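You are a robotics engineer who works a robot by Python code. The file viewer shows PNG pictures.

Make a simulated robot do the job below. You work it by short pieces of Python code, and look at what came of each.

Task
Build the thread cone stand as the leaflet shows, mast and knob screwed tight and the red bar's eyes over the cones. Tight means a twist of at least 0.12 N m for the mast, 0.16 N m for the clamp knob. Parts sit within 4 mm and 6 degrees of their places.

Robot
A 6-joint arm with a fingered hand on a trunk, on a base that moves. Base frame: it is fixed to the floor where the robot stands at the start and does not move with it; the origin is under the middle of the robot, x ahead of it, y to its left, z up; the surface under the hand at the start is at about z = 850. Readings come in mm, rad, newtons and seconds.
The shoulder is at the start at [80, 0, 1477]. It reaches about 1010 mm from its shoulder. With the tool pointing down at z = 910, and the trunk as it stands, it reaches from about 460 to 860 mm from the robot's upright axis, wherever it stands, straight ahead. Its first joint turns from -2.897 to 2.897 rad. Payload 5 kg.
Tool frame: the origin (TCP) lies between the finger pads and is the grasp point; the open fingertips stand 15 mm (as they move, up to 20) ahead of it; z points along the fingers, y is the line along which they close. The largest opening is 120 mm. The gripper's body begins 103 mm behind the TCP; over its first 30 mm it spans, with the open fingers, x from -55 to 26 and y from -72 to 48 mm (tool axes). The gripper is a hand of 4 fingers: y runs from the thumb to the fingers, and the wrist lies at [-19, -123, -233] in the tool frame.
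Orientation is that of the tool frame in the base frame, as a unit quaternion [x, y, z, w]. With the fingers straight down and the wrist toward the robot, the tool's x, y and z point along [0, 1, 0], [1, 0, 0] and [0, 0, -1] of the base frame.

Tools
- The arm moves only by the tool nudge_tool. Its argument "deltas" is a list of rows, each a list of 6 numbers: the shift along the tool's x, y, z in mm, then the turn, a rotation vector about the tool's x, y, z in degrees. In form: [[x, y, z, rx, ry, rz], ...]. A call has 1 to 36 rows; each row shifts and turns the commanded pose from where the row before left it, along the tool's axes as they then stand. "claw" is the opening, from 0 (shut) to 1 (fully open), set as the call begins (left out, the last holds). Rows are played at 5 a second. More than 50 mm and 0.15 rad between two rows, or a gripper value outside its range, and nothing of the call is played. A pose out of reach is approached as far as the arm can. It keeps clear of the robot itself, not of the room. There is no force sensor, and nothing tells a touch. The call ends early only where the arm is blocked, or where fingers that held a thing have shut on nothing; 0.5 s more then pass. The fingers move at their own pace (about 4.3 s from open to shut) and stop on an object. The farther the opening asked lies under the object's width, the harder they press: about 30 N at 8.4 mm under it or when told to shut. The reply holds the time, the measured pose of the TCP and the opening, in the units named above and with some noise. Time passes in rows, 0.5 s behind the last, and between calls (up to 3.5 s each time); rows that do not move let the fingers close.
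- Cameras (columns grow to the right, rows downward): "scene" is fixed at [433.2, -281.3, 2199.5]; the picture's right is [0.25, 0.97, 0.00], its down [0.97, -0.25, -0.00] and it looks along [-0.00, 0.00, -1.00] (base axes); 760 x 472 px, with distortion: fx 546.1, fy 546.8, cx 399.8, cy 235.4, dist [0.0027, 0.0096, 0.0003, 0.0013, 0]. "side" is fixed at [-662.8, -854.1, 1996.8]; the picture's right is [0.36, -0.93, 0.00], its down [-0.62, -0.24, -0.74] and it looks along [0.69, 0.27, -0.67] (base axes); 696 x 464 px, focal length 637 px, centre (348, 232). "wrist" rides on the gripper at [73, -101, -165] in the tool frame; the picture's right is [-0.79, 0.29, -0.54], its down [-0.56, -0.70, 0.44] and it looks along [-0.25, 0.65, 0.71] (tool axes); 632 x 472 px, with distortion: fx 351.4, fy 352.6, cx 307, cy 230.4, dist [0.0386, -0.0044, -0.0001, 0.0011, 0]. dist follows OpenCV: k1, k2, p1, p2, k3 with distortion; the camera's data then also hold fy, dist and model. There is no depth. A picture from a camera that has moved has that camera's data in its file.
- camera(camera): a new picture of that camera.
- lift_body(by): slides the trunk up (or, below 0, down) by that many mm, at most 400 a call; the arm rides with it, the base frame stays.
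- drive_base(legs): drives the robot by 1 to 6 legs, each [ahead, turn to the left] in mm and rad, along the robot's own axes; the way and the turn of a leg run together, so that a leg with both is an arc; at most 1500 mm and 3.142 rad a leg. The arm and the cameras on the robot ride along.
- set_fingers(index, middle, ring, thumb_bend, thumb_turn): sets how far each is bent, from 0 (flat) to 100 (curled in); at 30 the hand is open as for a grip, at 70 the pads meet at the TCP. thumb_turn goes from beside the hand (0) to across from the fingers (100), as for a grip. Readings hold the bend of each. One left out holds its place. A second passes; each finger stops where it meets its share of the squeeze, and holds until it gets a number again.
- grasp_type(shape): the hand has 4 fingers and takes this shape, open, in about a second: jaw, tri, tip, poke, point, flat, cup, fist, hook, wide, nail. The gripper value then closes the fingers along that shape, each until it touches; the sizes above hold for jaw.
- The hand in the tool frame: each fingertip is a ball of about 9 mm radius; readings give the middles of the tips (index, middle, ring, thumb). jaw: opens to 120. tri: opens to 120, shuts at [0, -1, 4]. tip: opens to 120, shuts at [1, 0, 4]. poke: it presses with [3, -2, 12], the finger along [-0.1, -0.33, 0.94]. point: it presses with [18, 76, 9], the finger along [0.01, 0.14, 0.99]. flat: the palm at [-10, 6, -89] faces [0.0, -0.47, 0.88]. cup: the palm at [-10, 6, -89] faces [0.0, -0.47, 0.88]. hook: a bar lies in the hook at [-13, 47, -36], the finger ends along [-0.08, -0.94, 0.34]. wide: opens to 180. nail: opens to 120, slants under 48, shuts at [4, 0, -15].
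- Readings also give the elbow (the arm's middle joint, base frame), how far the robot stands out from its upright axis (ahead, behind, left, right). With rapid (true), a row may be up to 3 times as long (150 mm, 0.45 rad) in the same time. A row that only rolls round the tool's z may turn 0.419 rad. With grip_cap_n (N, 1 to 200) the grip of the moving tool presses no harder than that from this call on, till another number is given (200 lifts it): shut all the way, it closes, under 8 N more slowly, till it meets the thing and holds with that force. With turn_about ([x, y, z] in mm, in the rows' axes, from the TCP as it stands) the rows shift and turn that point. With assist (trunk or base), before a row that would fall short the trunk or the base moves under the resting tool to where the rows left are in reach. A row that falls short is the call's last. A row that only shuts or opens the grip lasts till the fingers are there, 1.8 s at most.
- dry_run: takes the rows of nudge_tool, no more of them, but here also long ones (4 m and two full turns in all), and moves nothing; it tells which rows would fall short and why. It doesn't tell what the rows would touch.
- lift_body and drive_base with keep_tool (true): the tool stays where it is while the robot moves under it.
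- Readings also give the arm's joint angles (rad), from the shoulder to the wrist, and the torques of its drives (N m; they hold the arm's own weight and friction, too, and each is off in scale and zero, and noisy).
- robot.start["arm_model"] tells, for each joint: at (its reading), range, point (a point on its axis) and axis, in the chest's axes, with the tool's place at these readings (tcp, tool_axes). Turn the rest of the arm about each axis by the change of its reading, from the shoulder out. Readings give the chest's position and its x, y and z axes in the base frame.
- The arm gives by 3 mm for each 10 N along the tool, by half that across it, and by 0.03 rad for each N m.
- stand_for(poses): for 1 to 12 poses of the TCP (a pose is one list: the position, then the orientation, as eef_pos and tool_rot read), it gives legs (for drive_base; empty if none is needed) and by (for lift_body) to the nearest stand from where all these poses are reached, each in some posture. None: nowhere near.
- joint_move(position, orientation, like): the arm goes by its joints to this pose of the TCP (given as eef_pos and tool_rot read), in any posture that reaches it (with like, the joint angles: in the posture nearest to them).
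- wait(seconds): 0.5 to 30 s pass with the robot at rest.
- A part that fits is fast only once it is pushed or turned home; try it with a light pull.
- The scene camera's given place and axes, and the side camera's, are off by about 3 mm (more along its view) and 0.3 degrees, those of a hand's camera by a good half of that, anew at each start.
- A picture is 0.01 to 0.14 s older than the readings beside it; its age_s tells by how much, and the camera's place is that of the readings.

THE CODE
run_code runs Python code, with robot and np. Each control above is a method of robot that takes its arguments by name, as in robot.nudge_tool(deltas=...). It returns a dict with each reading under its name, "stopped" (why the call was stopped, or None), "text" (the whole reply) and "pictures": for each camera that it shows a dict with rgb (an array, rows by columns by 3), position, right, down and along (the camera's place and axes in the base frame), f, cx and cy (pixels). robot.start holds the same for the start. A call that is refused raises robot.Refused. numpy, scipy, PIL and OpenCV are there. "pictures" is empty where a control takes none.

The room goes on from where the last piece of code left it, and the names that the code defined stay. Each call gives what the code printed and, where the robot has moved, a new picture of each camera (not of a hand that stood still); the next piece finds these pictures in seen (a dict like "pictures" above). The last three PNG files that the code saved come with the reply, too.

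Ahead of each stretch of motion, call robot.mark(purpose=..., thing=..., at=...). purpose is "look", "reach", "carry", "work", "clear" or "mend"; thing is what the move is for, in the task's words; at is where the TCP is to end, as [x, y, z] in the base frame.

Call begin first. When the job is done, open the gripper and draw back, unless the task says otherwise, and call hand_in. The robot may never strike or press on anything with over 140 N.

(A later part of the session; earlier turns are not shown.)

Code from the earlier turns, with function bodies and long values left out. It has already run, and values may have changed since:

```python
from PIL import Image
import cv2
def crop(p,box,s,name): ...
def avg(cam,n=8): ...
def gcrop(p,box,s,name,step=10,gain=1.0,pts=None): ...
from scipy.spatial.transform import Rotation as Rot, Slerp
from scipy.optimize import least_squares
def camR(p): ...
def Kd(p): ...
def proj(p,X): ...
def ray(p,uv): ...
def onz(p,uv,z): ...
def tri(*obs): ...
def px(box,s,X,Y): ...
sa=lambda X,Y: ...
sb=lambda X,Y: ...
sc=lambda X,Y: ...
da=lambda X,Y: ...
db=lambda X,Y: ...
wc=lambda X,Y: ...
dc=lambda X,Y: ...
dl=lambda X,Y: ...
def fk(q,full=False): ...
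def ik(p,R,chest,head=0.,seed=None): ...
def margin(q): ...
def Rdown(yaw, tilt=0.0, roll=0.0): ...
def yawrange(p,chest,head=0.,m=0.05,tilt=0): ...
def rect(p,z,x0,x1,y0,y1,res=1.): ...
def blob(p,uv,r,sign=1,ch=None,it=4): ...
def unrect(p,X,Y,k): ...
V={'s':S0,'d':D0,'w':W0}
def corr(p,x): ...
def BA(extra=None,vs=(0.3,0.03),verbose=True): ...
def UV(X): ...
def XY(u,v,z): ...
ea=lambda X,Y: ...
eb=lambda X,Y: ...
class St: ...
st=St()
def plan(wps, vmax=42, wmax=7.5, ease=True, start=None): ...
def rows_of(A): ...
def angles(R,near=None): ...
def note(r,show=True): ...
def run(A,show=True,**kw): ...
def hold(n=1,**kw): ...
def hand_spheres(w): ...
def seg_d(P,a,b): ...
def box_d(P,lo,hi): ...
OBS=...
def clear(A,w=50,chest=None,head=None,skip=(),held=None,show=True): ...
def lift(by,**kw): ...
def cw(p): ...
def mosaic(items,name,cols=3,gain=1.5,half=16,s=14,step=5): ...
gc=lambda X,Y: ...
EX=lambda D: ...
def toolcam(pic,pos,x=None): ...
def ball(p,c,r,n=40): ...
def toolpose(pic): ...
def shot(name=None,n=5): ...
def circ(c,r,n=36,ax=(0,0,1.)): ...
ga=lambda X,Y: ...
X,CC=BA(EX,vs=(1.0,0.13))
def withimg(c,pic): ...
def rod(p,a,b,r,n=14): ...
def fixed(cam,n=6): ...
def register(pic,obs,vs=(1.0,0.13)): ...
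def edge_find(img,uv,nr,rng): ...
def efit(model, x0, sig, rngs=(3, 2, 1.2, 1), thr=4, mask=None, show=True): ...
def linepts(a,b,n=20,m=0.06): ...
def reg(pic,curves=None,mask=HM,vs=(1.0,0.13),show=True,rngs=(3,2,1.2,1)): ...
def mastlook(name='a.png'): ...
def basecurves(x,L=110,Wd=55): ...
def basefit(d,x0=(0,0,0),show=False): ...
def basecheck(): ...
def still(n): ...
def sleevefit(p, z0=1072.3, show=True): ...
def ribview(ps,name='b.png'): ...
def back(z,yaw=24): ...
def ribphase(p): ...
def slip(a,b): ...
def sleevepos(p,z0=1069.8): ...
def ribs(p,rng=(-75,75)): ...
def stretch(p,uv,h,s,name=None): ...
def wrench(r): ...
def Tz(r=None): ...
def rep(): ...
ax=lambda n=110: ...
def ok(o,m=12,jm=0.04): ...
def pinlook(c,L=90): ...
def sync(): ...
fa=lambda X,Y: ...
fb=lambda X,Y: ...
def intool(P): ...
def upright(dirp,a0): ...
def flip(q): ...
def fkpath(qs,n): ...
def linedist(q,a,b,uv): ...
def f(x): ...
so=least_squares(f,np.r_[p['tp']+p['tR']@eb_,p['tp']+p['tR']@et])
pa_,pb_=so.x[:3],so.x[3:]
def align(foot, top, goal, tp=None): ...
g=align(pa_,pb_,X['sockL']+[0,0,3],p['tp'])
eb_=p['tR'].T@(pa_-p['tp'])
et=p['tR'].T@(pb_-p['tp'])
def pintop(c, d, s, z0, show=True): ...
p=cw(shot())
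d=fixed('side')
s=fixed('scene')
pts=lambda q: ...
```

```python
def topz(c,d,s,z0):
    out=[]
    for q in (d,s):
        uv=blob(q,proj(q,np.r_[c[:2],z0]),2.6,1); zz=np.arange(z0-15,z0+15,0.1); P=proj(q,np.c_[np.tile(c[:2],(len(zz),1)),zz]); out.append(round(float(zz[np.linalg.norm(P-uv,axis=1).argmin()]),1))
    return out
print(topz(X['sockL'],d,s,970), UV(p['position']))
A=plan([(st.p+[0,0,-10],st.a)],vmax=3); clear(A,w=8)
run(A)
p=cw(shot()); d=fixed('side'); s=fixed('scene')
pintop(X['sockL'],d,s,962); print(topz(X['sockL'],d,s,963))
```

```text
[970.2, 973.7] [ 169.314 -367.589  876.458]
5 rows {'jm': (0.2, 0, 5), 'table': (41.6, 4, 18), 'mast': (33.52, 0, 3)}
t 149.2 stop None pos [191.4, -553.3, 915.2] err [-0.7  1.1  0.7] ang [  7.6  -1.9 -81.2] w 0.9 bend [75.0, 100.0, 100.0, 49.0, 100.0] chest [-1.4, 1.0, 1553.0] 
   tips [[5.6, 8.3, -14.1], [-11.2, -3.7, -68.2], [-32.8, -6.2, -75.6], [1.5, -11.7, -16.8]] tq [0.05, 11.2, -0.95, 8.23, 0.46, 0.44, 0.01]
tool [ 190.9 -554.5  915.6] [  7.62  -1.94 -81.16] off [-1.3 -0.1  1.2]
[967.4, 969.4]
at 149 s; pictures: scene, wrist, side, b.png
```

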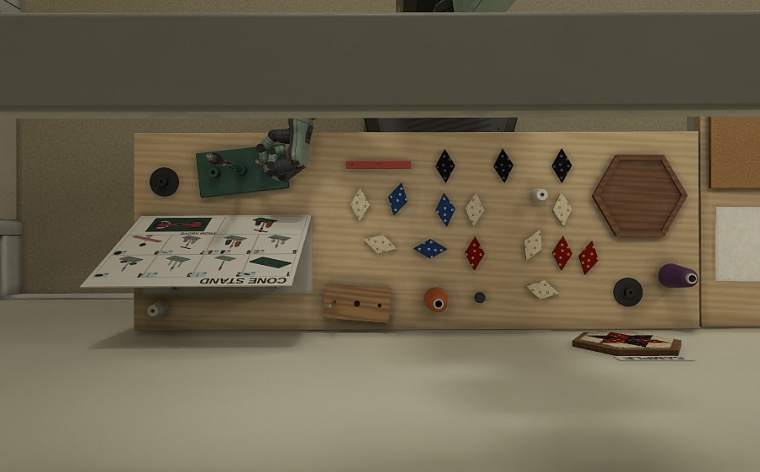

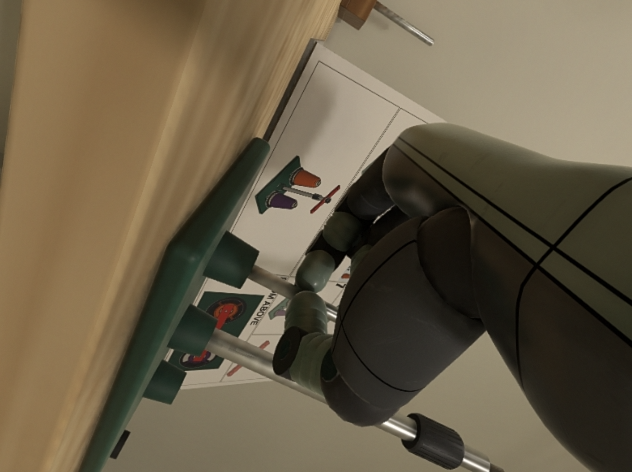

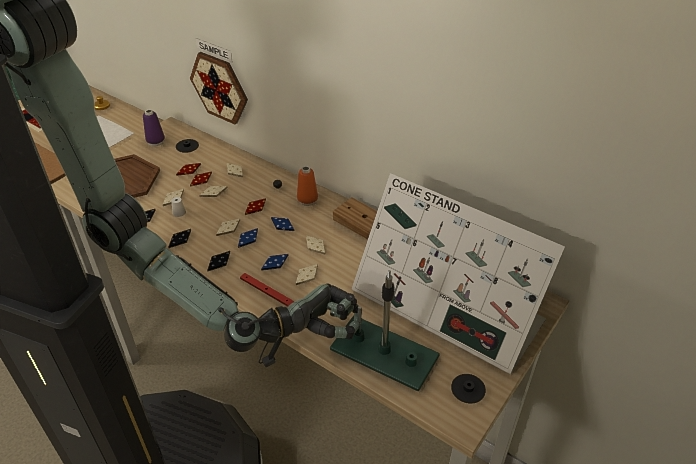

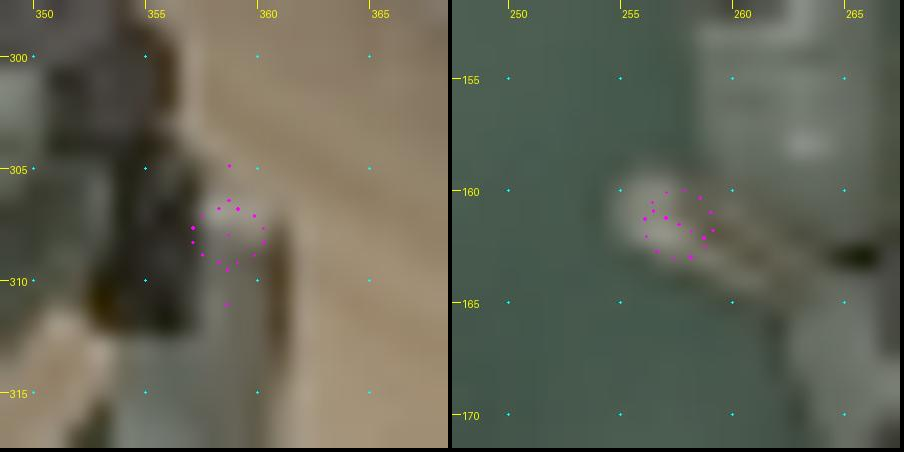

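```python
robot.mark(purpose='work',thing='first pin',at=(st.p-[0,0,7]).round(0).tolist())
A=np.vstack([still(2),plan([(st.p+[0,0,-7],st.a)],vmax=1.5,ease=False)])
run(A,grip_cap_n=22)
p=cw(shot()); d=fixed('side'); s=fixed('scene')
pintop(X['sockL'],d,s,962); print(topz(X['sockL'],d,s,965))
```

```text
t 150.8 stop None pos [190.7, -553.5, 914.1] err [-1.4  0.9  6.6] ang [  7.7  -2.  -81.5] w 0.0 bend [75.0, 100.0, 100.0, 50.0, 100.0] chest [0.9, 1.6, 1552.5] 
   tips [[5.6, 8.3, -14.1], [-11.5, -2.6, -69.2], [-33.2, -5.0, -76.4], [1.1, -12.2, -17.1]] tq [0.27, 6.31, -0.69, 3.28, -1.12, -0.8, 0.38]
tool [ 191.3 -554.5  913.8] [  7.81  -1.97 -81.42] off [-0.8 -0.1  6.3]
[968.7, 964.2]
at 151 s; pictures: scene, wrist, side, b.png
```

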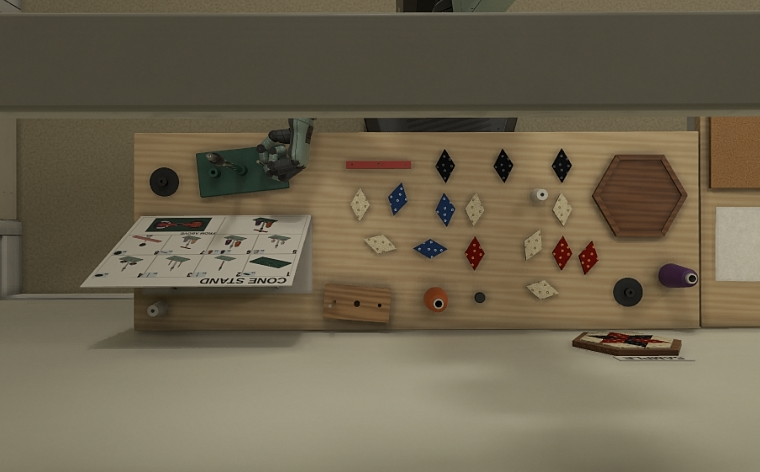

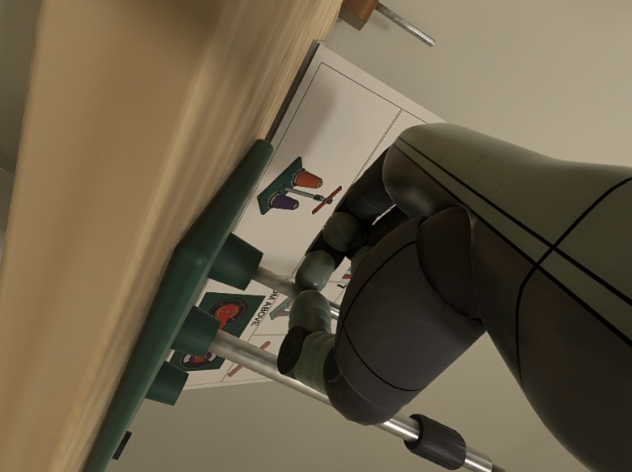

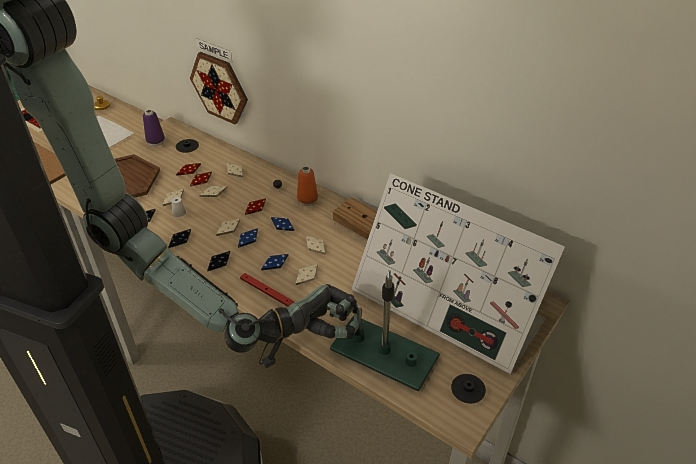

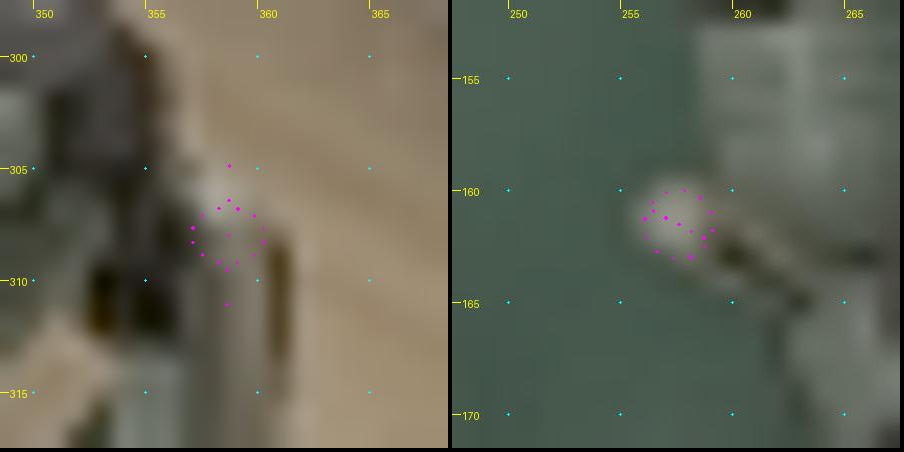

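```python
def toptri(c,d,s,z0):
    P,er=tri(*[(q,blob(q,proj(q,np.r_[c[:2],z0]),2.6,1)) for q in (d,s)]); print('   pin top',(P-np.r_[c[:2],0]).round(1),er); return P
toptri(X['sockL'],d,s,966)
run(plan([(st.p+[0,0,-6],st.a)],vmax=2,ease=False))
d=fixed('side'); s=fixed('scene'); toptri(X['sockL'],d,s,966); shot()
pintop(X['sockL'],d,s,962)
```

```text
pin top [  0.5   0.8 967.8] [array([-0.13,  0.02]), array([-0.1 ,  0.08])]
t 151.7 stop None pos [190.6, -554.4, 910.2] err [-1.5 -0.   8.7] ang [  7.8  -2.2 -81.4] w 0.0 bend [75.0, 100.0, 100.0, 50.0, 100.0] chest [0.8, 1.9, 1552.4] 
   tips [[5.9, 8.2, -14.4], [-11.5, -1.7, -70.0], [-33.2, -5.0, -76.4], [-0.9, -9.8, -18.1]] tq [0.39, 5.64, -0.34, 2.31, -1.39, -1.43, 0.22]
   pin top [  2.4   0.1 967.2] [array([ 0.19, -0.03]), array([ 0.14, -0.12])]
tool [ 191.  -554.3  907.7] [  7.8   -2.16 -81.42] off [-1.1  0.1  6.2]
at 152 s; pictures: scene, wrist, side, b.png
```

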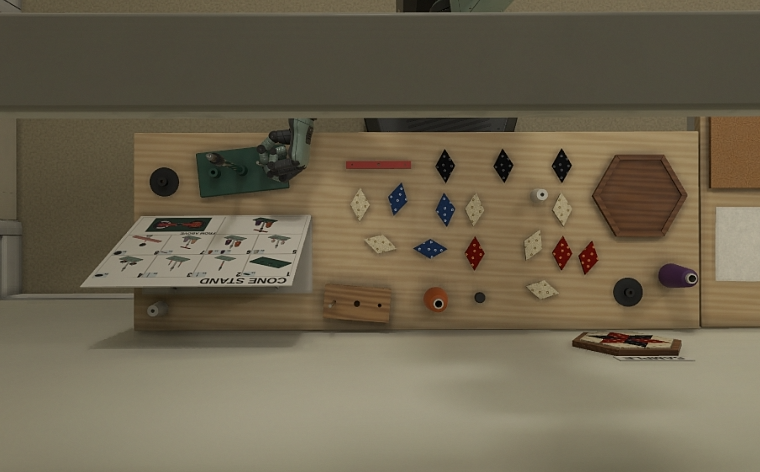

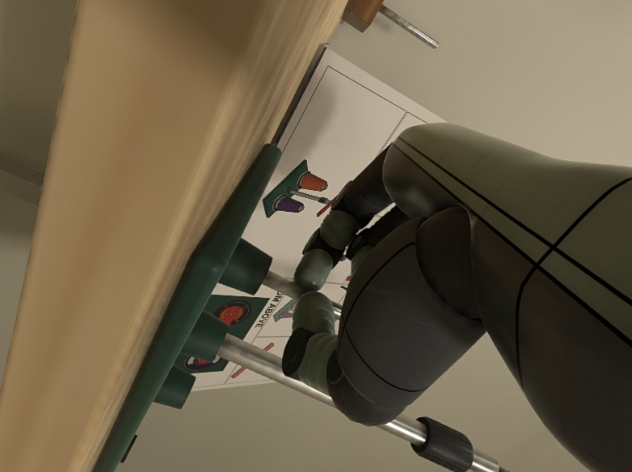

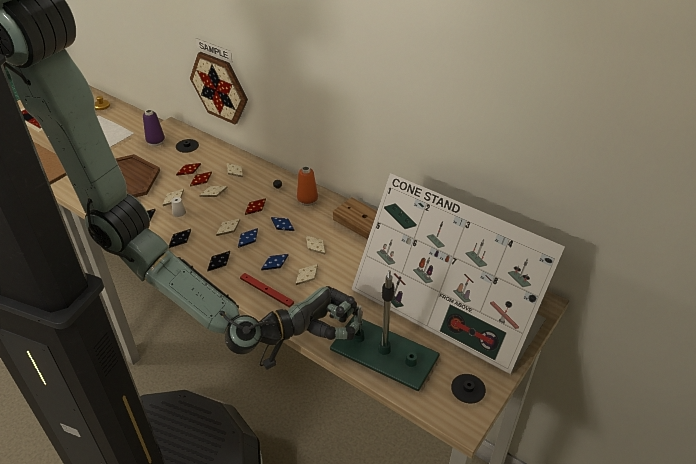

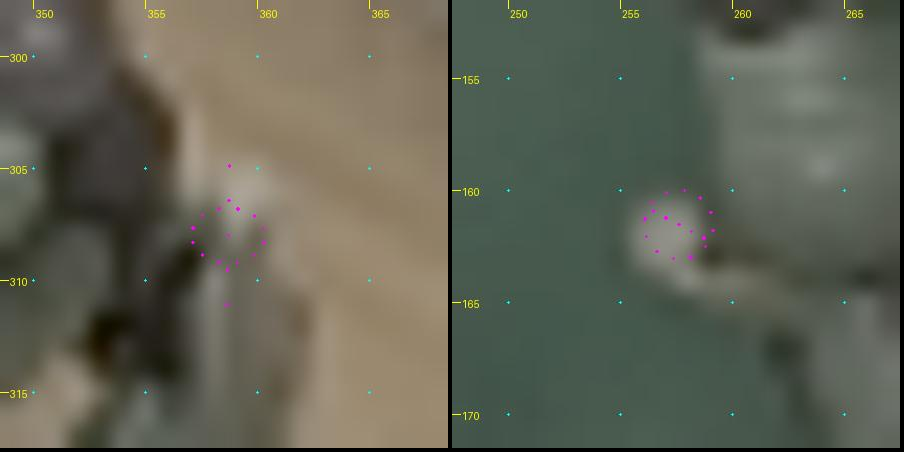

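```python
def leafrect(p,a0,a1,b0,b1,res=0.1):
    TL,TR,BL=X['leafTL'],X['leafTR'],X['leafBL']; W_=np.linalg.norm(TR-TL);H_=np.linalg.norm(BL-TL)
    a,b=np.meshgrid(np.arange(a0,a1,res/W_),np.arange(b0,b1,res/H_))
    uv=proj(p,TL+a.ravel()[:,None]*(TR-TL)+b.ravel()[:,None]*(BL-TL)).astype(np.float32)
    im=cv2.remap(p['rgb'],uv[:,0].reshape(a.shape),uv[:,1].reshape(a.shape),cv2.INTER_CUBIC); return (255*(im/255.)**0.7).astype(np.uint8)
Image.fromarray(np.hstack([leafrect(cw(V[k]),0.76,0.96,0.13,0.42) for k in ('w11','w20','w6')])).save('a.png')
run(plan([(st.p+[0,0,13],st.a)],vmax=3,ease=False),grip_cap_n=4)
d=fixed('side'); s=fixed('scene'); toptri(X['sockL'],d,s,969); shot()
pintop(X['sockL'],d,s,967)
```

```text
t 153.1 stop None pos [191.2, -552.4, 915.3] err [-0.9  2.   0.8] ang [  7.7  -1.8 -81.4] w 0.1 bend [75.0, 100.0, 100.0, 50.0, 100.0] chest [-0.2, 0.1, 1552.3] 
   tips [[6.2, 9.8, -14.1], [-11.6, -3.4, -68.0], [-33.0, -6.1, -75.5], [1.7, -11.0, -17.1]] tq [-0.12, 12.5, -0.55, 10.01, 1.06, 1.08, -0.03]
   pin top [  1.3   1.3 971.4] [array([ 0.05, -0.01]), array([ 0.04, -0.03])]
tool [ 190.5 -553.3  914.2] [  7.68  -1.75 -81.4 ] off [-1.6  1.  -0.2]
at 153 s; pictures: scene, wrist, side, b.png
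```

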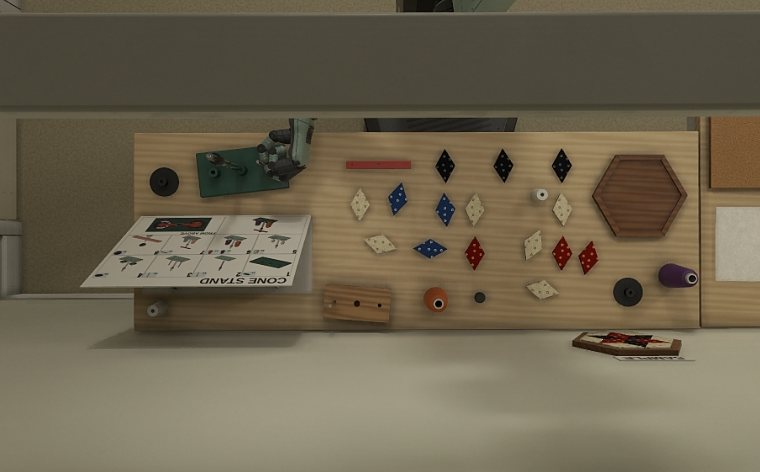

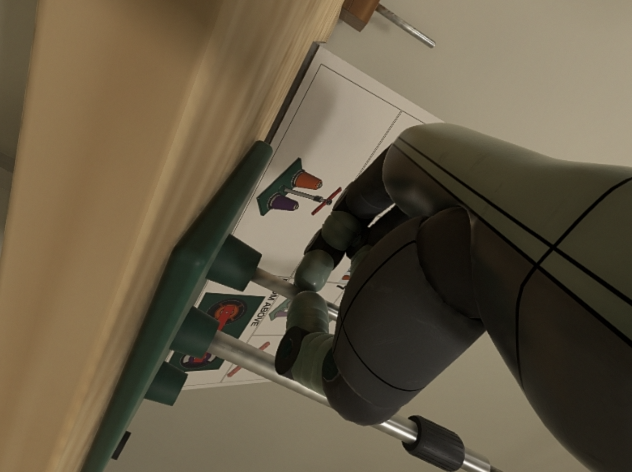

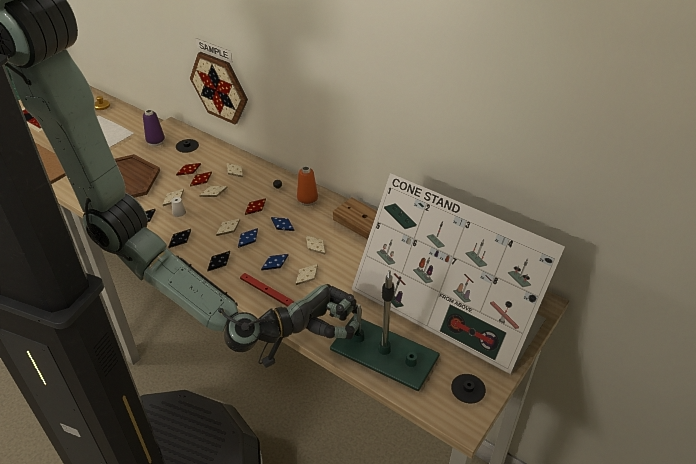

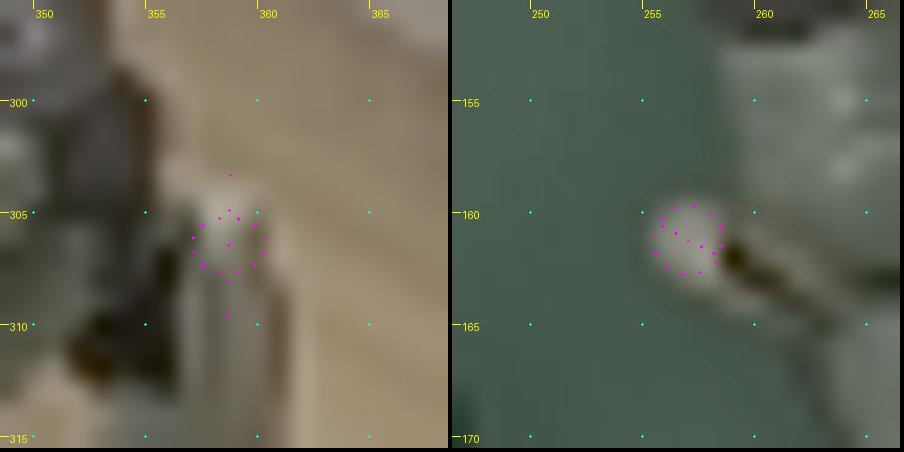

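View /workdir/runs/start0/a.png

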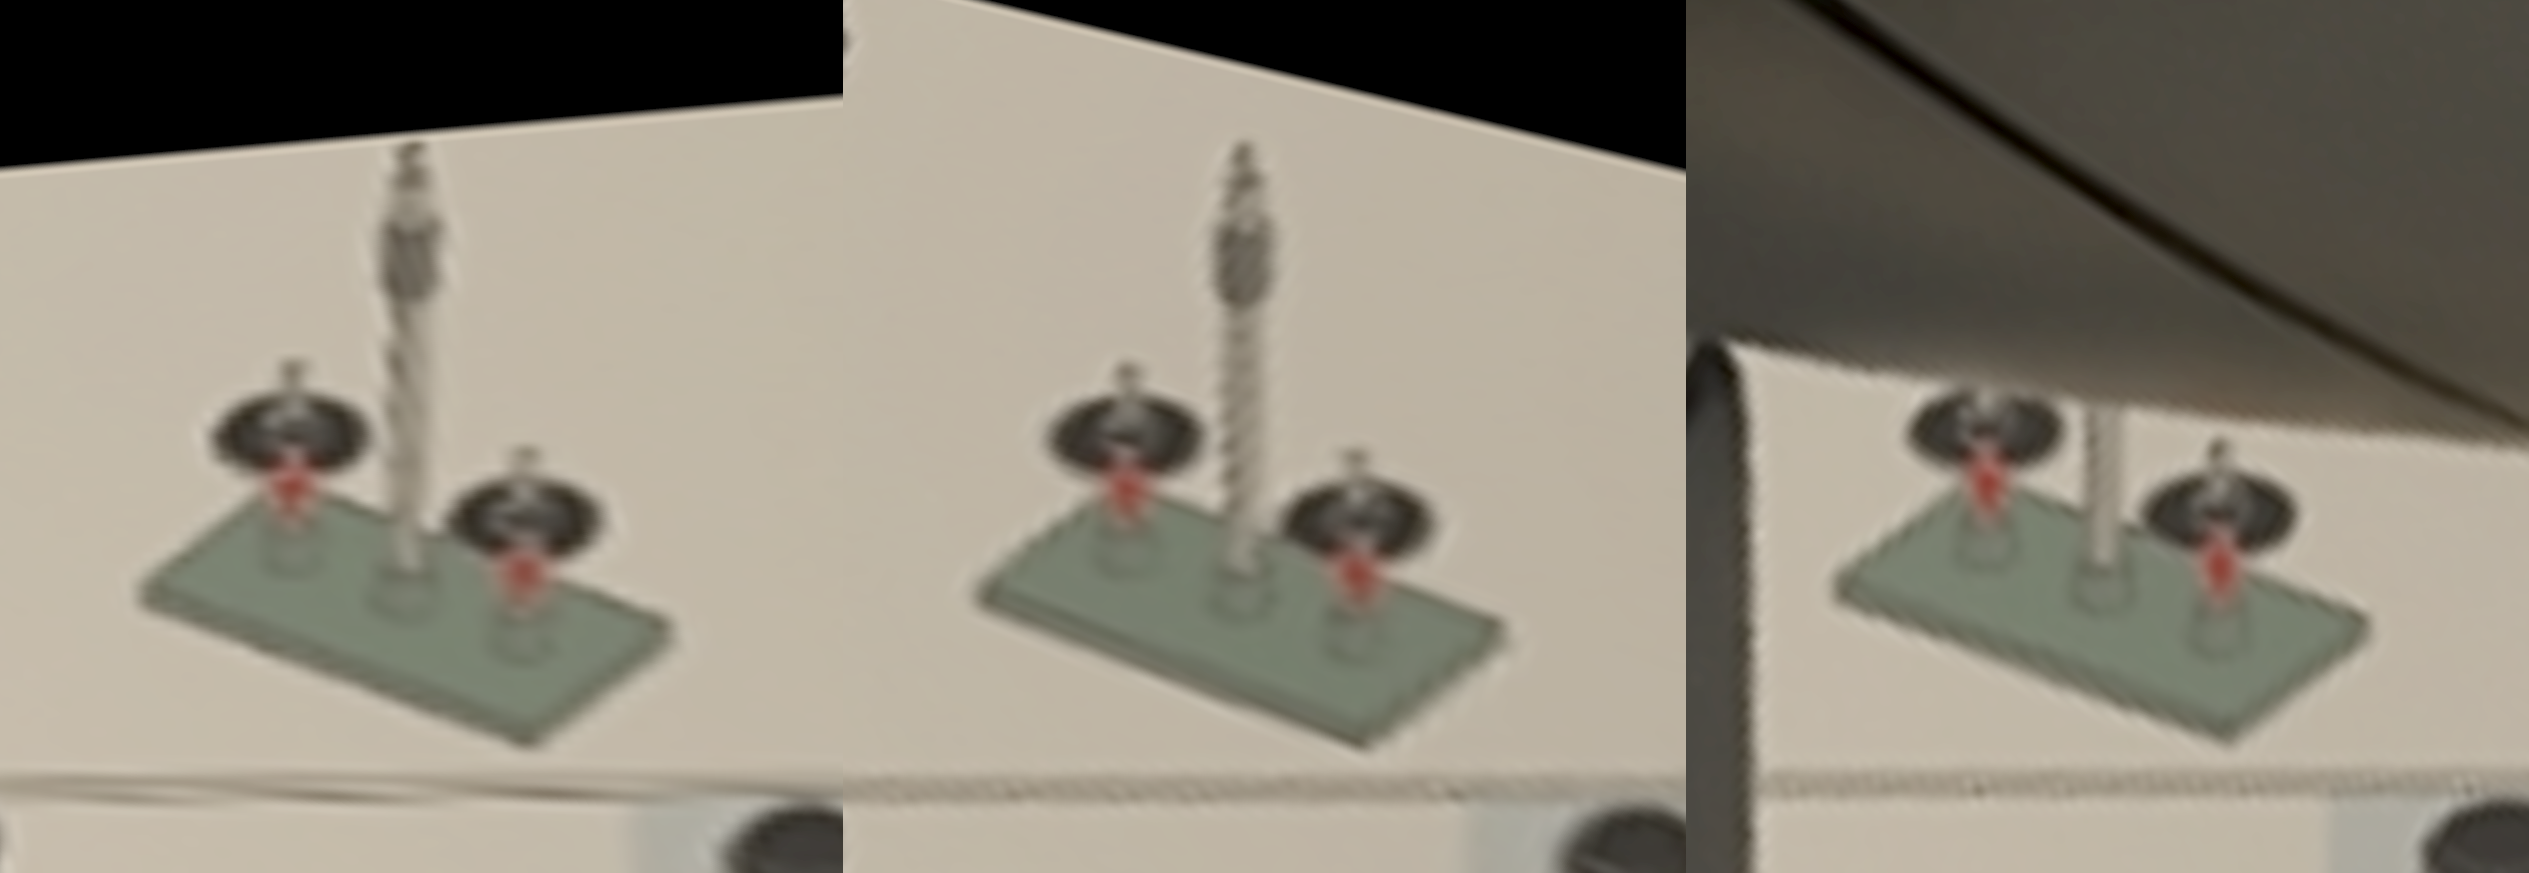

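```python
run(plan([(st.p+[0,0,-8],st.a)],vmax=4,ease=False),grip_cap_n=8,show=False)
OBS['pin1']=(np.r_[X['sockL'][:2],882],np.r_[X['sockL'][:2],964],4)
pe=XY(400,-285,1030); ae=np.array([-78,0,0.])
robot.mark(purpose='clear',thing='first pin',at=pe.round(0).tolist())
p1_=st.p-40*st.R[:,2]+[0,0,22]
A0=np.vstack([still(3),plan([(p1_,st.a)],vmax=16,ease=False)])
qa=flip(ik(p1_,st.R,st.chest)[0]); qe,_=ik(pe,Rdown(*ae),st.chest)
qs=[]
for t in np.linspace(0,1,9):
    q=qa+t**1.3*(qe-qa); want=p1_+(pe-p1_)*t+[0,0,25*np.sin(np.pi*t)]
    def f(x):
        qq=q.copy(); qq[[0,1,3]]+=x; return np.r_[fk(qq)[0]+st.chest-want,x*20]
    q[[0,1,3]]+=least_squares(f,np.zeros(3)).x; qs.append(q)
A=np.vstack([A0,fkpath(qs,21)[1:]]); A[-1]=np.r_[pe,ae]
o=clear(A[5:],w=45); print(np.abs(np.array(rows_of(A))).max(0))
tx=robot.dry_run(deltas=rows_of(A))['text']; print(tx)
if ok(o,jm=-1) and 'every row' in tx:
    run(A,claw=0.4); print(st.last['joint angles'])
    d=fixed('side'); s=fixed('scene'); toptri(X['sockL'],d,s,967); basecheck()
    pintop(X['sockL'],d,s,967)
```

```text
22 rows {'jm': (-0.1, 9, 5), 'table': (47.74, 4, 18), 'mast': (63.27, 0, 3), 'pin1': (19.23, 0, 3)}
[ 9.967 10.334 10.821  5.996  4.267  4.269]
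every row is in reach
fingertips at the last pose, as now bent (base frame): [[323.0, -381.0, 1044.0], [304.0, -374.0, 1099.0], [282.0, -377.0, 1107.0], [314.0, -364.0, 1047.0]]
t 161.3 stop None pos [315.4, -373.3, 1029.2] err [-0.2  3.  -0.8] ang [-78.1   0.1   0.1] w 48.1 bend [64.0, 93.0, 95.0, 43.0, 100.0] chest [0.0, 0.1, 1551.0] 
   tips [[1.9, 33.7, -14.6], [-10.8, -5.6, -56.4], [-33.2, -7.5, -65.9], [1.9, -33.7, -15.3]] tq [-0.43, 10.27, -0.9, 11.18, -0.82, 1.31, -0.09]
[0.934, -0.094, 0.0, 2.136, -0.255, -1.447, 0.384]
   pin top [  1.3   2.7 971.1] [array([ 0.57, -0.08]), array([ 0.42, -0.36])]
   base moved [-0.21 -0.3  -0.04]
at 161 s; pictures: scene, wrist, side, b.png
```

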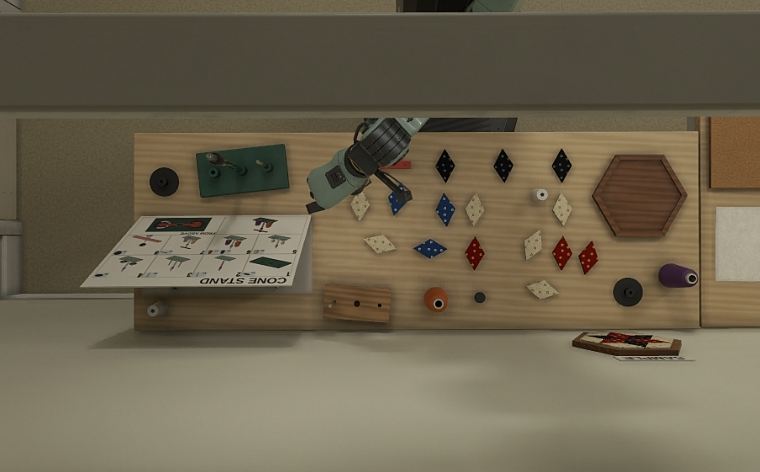

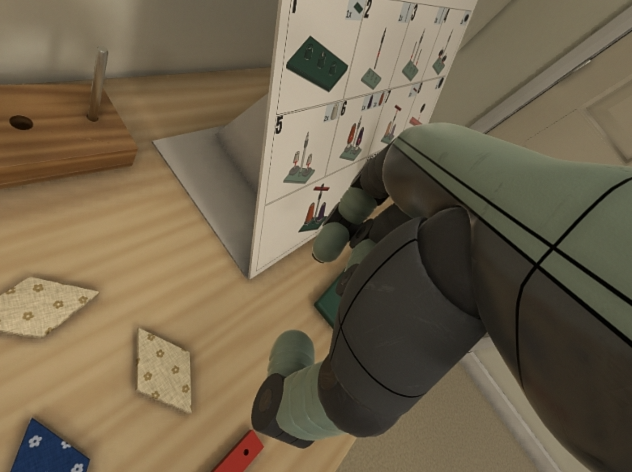

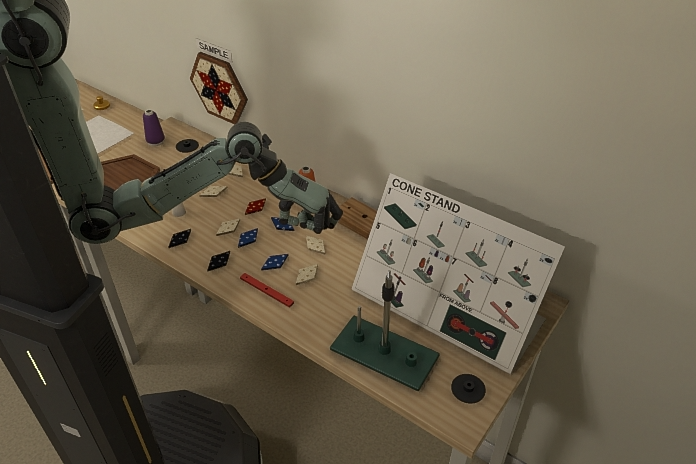

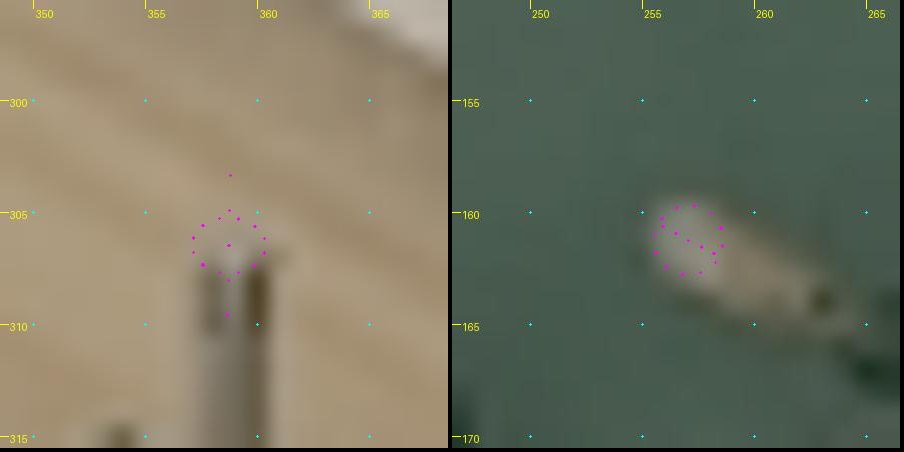

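```python
robot.mark(purpose='reach',thing='second pin',at=[546.5,-470,946])
note(robot.grasp_type(shape='tri'))
for y in (-55,-65,-75): clear(np.array([[546.5,-470,z,y,0,0] for z in (944,995)]),w=30,skip=('pinR',))
A=plan([(XY(520,-235,1020),-68),(XY(615,-270,1003),-65),([546.5+0.5,-470.1-1.5,990],-65)],vmax=20); o=clear(A[:8],w=110); o2=clear(A[8:13],w=70); o3=clear(A[13:],w=42)
if ok(o) and ok(o2) and ok(o3,8):
    run(A,claw=0.23)
    p=cw(shot('w25'))
    mosaic([(p,proj(p,X['pinR']))],'a.png')
```

```text
t 162.2 stop None pos [315.5, -373.3, 1029.1] err [-0.1  3.  -0.9] ang [-78.1   0.    0. ] w 113.3 bend [33.0, 36.0, 95.0, 24.0, 97.0] chest [0.4, -0.8, 1551.6] 
   tips [[10.8, 61.3, 5.8], [-11.1, 60.1, 5.1], [-33.2, -7.5, -65.9], [1.1, -68.5, 3.2]] tq [-0.37, 10.0, -0.53, 11.77, -0.77, 1.23, 0.0]
2 rows {'jm': (0.86, 1, 4), 'wall': (20.13, 1, 7), 'leaf': (23.83, 1, 15)}
2 rows {'jm': (0.82, 1, 4), 'wall': (23.43, 0, 7), 'leaf': (21.87, 1, 13)}
2 rows {'jm': (0.77, 1, 4), 'wall': (27.85, 0, 7), 'leaf': (18.96, 1, 13)}
8 rows {'jm': (0.44, 0, 2), 'leaf': (41.32, 6, 6)}
5 rows {'jm': (0.62, 0, 4), 'wall': (46.57, 4, 4), 'leaf': (38.83, 4, 13), 'pinR': (26.95, 4, 1)}
4 rows {'jm': (0.76, 0, 4), 'wall': (21.21, 3, 7), 'leaf': (24.08, 3, 13), 'pinR': (22.09, 1, 1)}
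t 166.1 stop None pos [547.4, -468.3, 989.9] err [ 0.4  3.3 -0.1] ang [-65.2   0.1   0.1] w 26.8 bend [61.0, 60.0, 95.0, 61.0, 100.0] chest [0.5, -0.8, 1551.6] 
   tips [[11.0, 23.4, 5.4], [-12.2, 22.9, 5.5], [-33.2, -9.0, -65.7], [-0.1, -23.9, 3.3]] tq [-0.69, 21.94, -0.71, 11.59, -0.86, 1.31, -0.07]
tool [ 547.8 -469.6  988.6] [-65.2   -0.01   0.33] off [ 0.8  2.  -1.4]
at 166 s; pictures: scene, wrist, side, a.png
```

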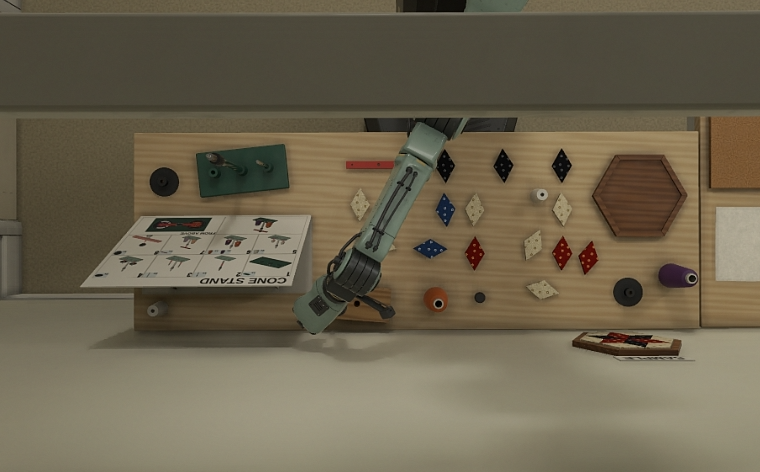

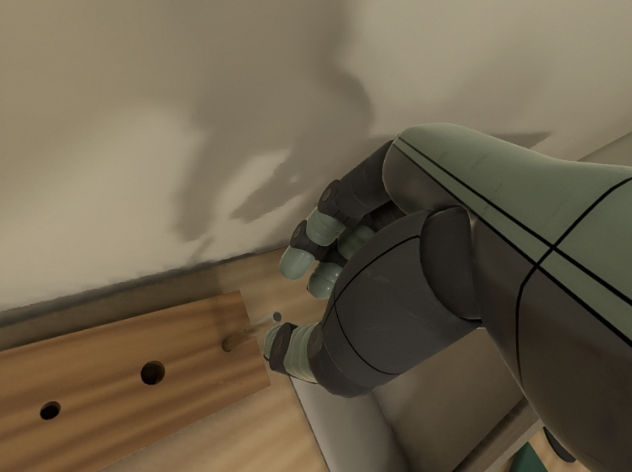

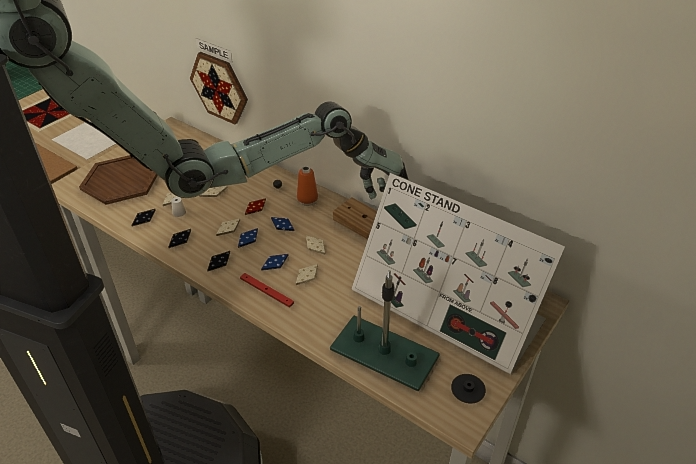

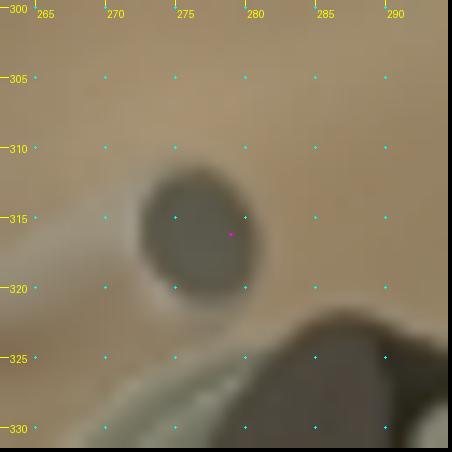

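```python
Pt=onz(p,(276.8,316.3),962.6); print(Pt, intool(Pt))
tgt=np.r_[Pt[:2],945]-st.R@[-0.3,2,0]
run(plan([(st.p+tgt-st.tp,-65)],vmax=20))
p=cw(shot()); 
mosaic([(p,(280,305),proj(p,ax()),56)],'a.png',s=18)
```

```text
[ 547.355 -468.858  962.6  ] [-0.197 -0.879 25.996]
t 167.4 stop None pos [545.8, -468.3, 946.0] err [-0.2  0.6 -0.4] ang [-65.2   0.1   0.2] w 26.8 bend [61.0, 60.0, 95.0, 61.0, 100.0] chest [0.5, -0.8, 1551.6] 
   tips [[11.0, 23.4, 5.4], [-12.2, 22.9, 5.5], [-33.2, -9.0, -65.7], [-0.1, -23.9, 3.3]] tq [-0.81, 21.79, -1.03, 10.86, -0.89, 1.32, -0.03]
tool [ 545.5 -468.7  948. ] [-65.32  -0.19   0.25] off [-0.5  0.2  1.6]
at 167 s; pictures: scene, wrist, side, a.png
```

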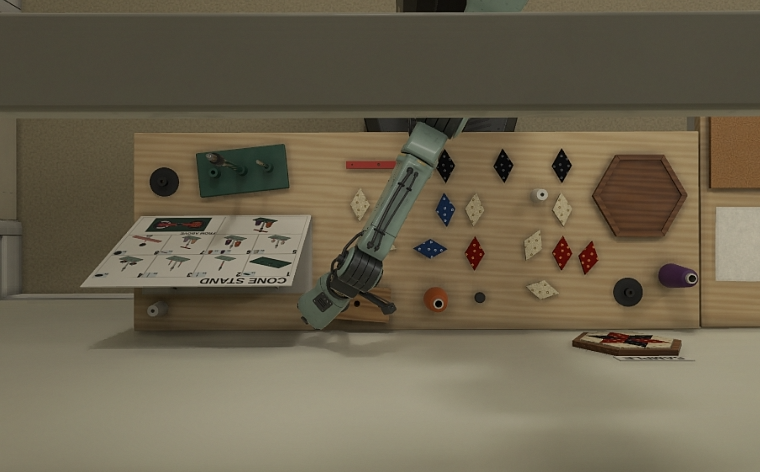

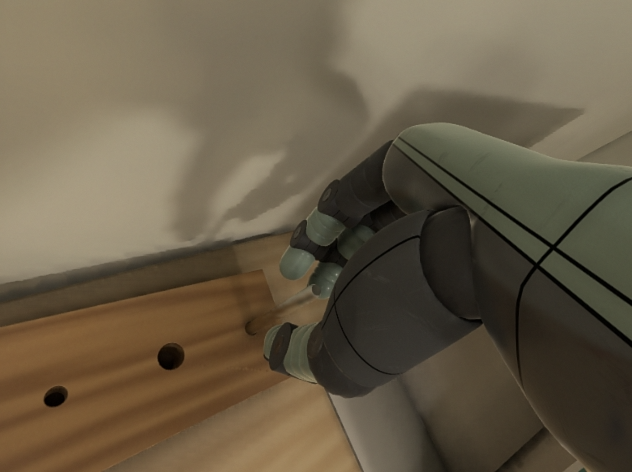

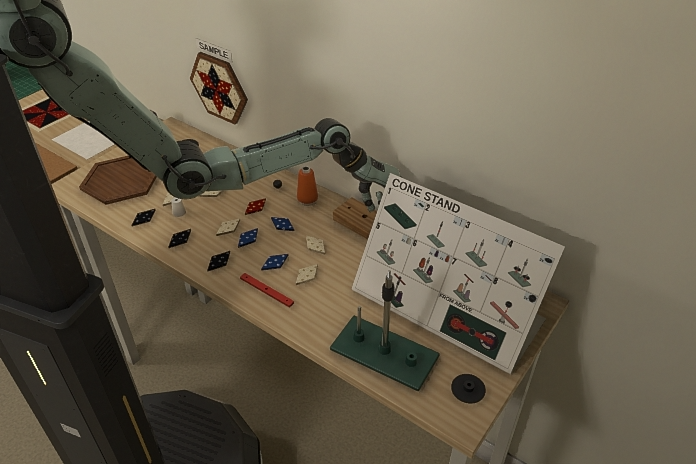

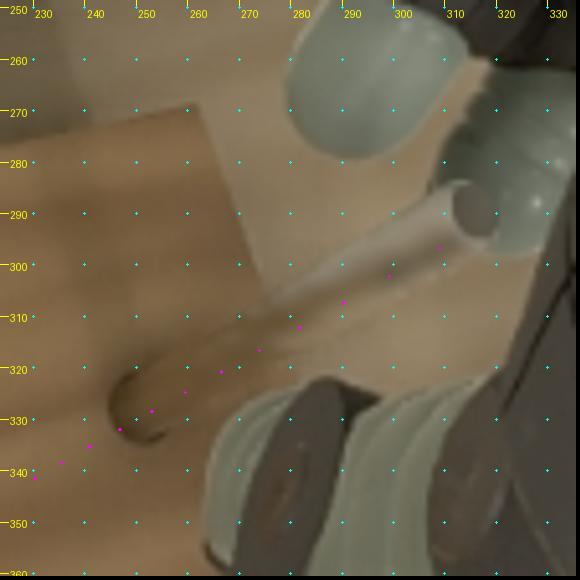

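```python
print(intool(onz(p,(315.8,289.3),962.6)))
hold(1,claw=0,grip_cap_n=8)
p1=cw(shot())
robot.mark(purpose='carry',thing='second pin',at=[168.5,-673.3,950])
run(plan([(st.p+[0,0,12],-65)],vmax=6,ease=False))
p2=cw(shot())
mosaic([(q,(285,305),proj(q,ax()),45) for q in (p1,p2)],'a.png',s=20)
```

```text
[ -0.294   3.363 -14.571]
t 168.9 stop None pos [545.9, -468.4, 946.0] err [-0.1  0.5 -0.4] ang [-65.2   0.1   0.2] w 0.0 bend [70.0, 71.0, 96.0, 71.0, 100.0] chest [0.5, -0.9, 1551.6] 
   tips [[10.7, 5.2, 4.0], [-12.6, 5.2, 3.7], [-33.6, -9.3, -67.2], [0.4, -8.8, 2.7]] tq [-0.44, 21.63, -0.65, 11.2, -0.76, 1.28, -0.12]
tool [ 545.6 -468.7  948. ] [-65.32  -0.2    0.25] off [-0.4  0.2  1.6]
t 169.8 stop None pos [545.1, -467.7, 959.6] err [-0.9  1.2  1.2] ang [-65.2   0.1   0.2] w 0.0 bend [71.0, 72.0, 100.0, 71.0, 100.0] chest [0.5, -0.8, 1551.6] 
   tips [[10.8, 2.7, 4.2], [-10.8, 1.6, 2.4], [-33.1, -6.7, -75.4], [0.9, -3.6, 2.5]] tq [-0.59, 22.59, -0.52, 11.45, -0.71, 1.42, -0.1]
tool [ 547.1 -468.2  958.8] [-65.2   -0.05   0.25] off [1.1 0.6 0.4]
at 170 s; pictures: scene, wrist, side, a.png
```

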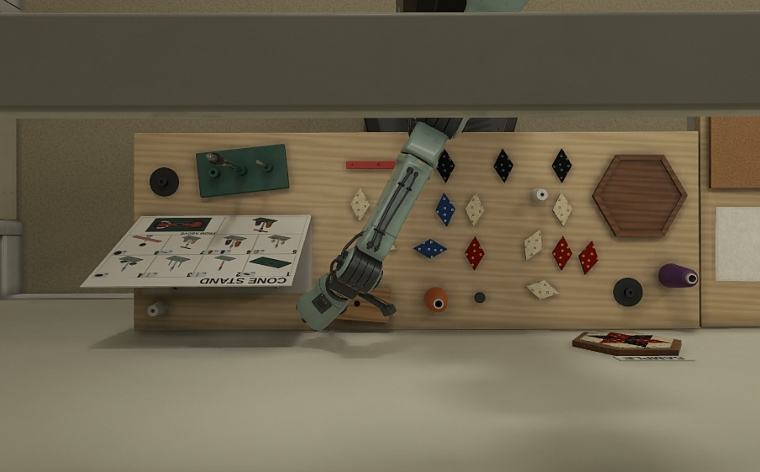

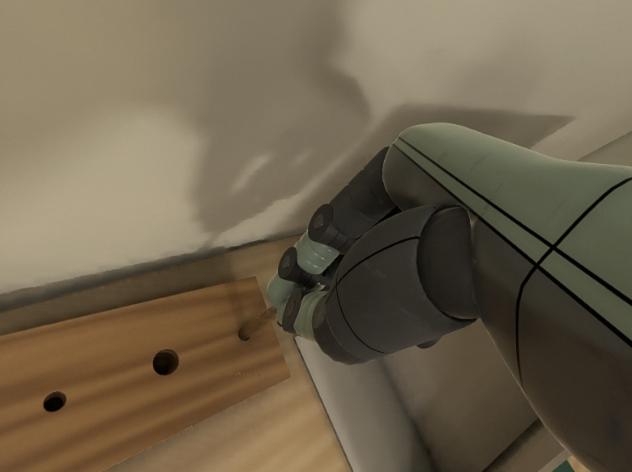

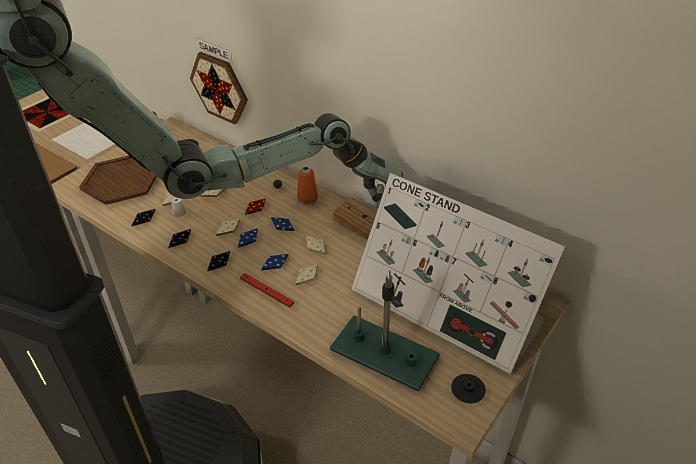

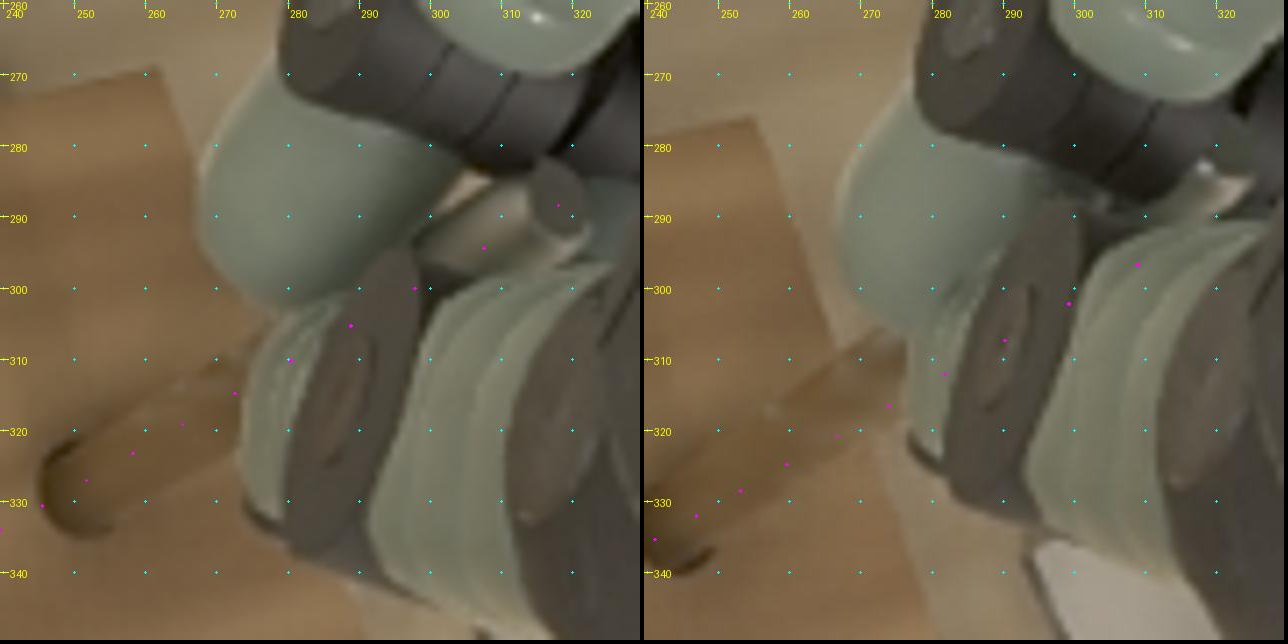

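```python
robot.mark(purpose='mend',thing='second pin',at=[547,-469,948])
A=np.vstack([still(1)+[0,0,-6,0,0,0],still(4)+[0,0,-11,0,0,0]]); A=np.vstack([A,plan([(st.p+[0.5,-1,28],-65)],vmax=18,start=A[-1])])
run(A,claw=0.25)
p=cw(shot())
clear(still(1),w=120)
mosaic([(p,(279,314),proj(p,ax()),16),(p,(275,315),proj(p,ax()),56)],'a.png',s=16)
```

```text
t 172.0 stop None pos [546.0, -469.6, 986.9] err [-0.5  0.3  0.5] ang [-65.2   0.1   0.2] w 30.3 bend [60.0, 60.0, 95.0, 60.0, 100.0] chest [0.5, -0.8, 1551.6] 
   tips [[11.7, 23.7, 5.1], [-12.2, 23.8, 5.3], [-33.3, -9.3, -66.3], [-0.4, -24.8, 3.8]] tq [-0.59, 22.03, -0.59, 11.95, -0.77, 1.23, -0.03]
tool [ 547.  -470.8  988.7] [-65.19  -0.18   0.11] off [ 0.5 -0.9  2.3]
1 rows {'jm': (0.85, 0, 4), 'wall': (5.67, 0, 4), 'leaf': (25.59, 0, 13), 'pinR': (57.72, 0, 3)}
at 172 s; pictures: scene, wrist, side, a.png
```

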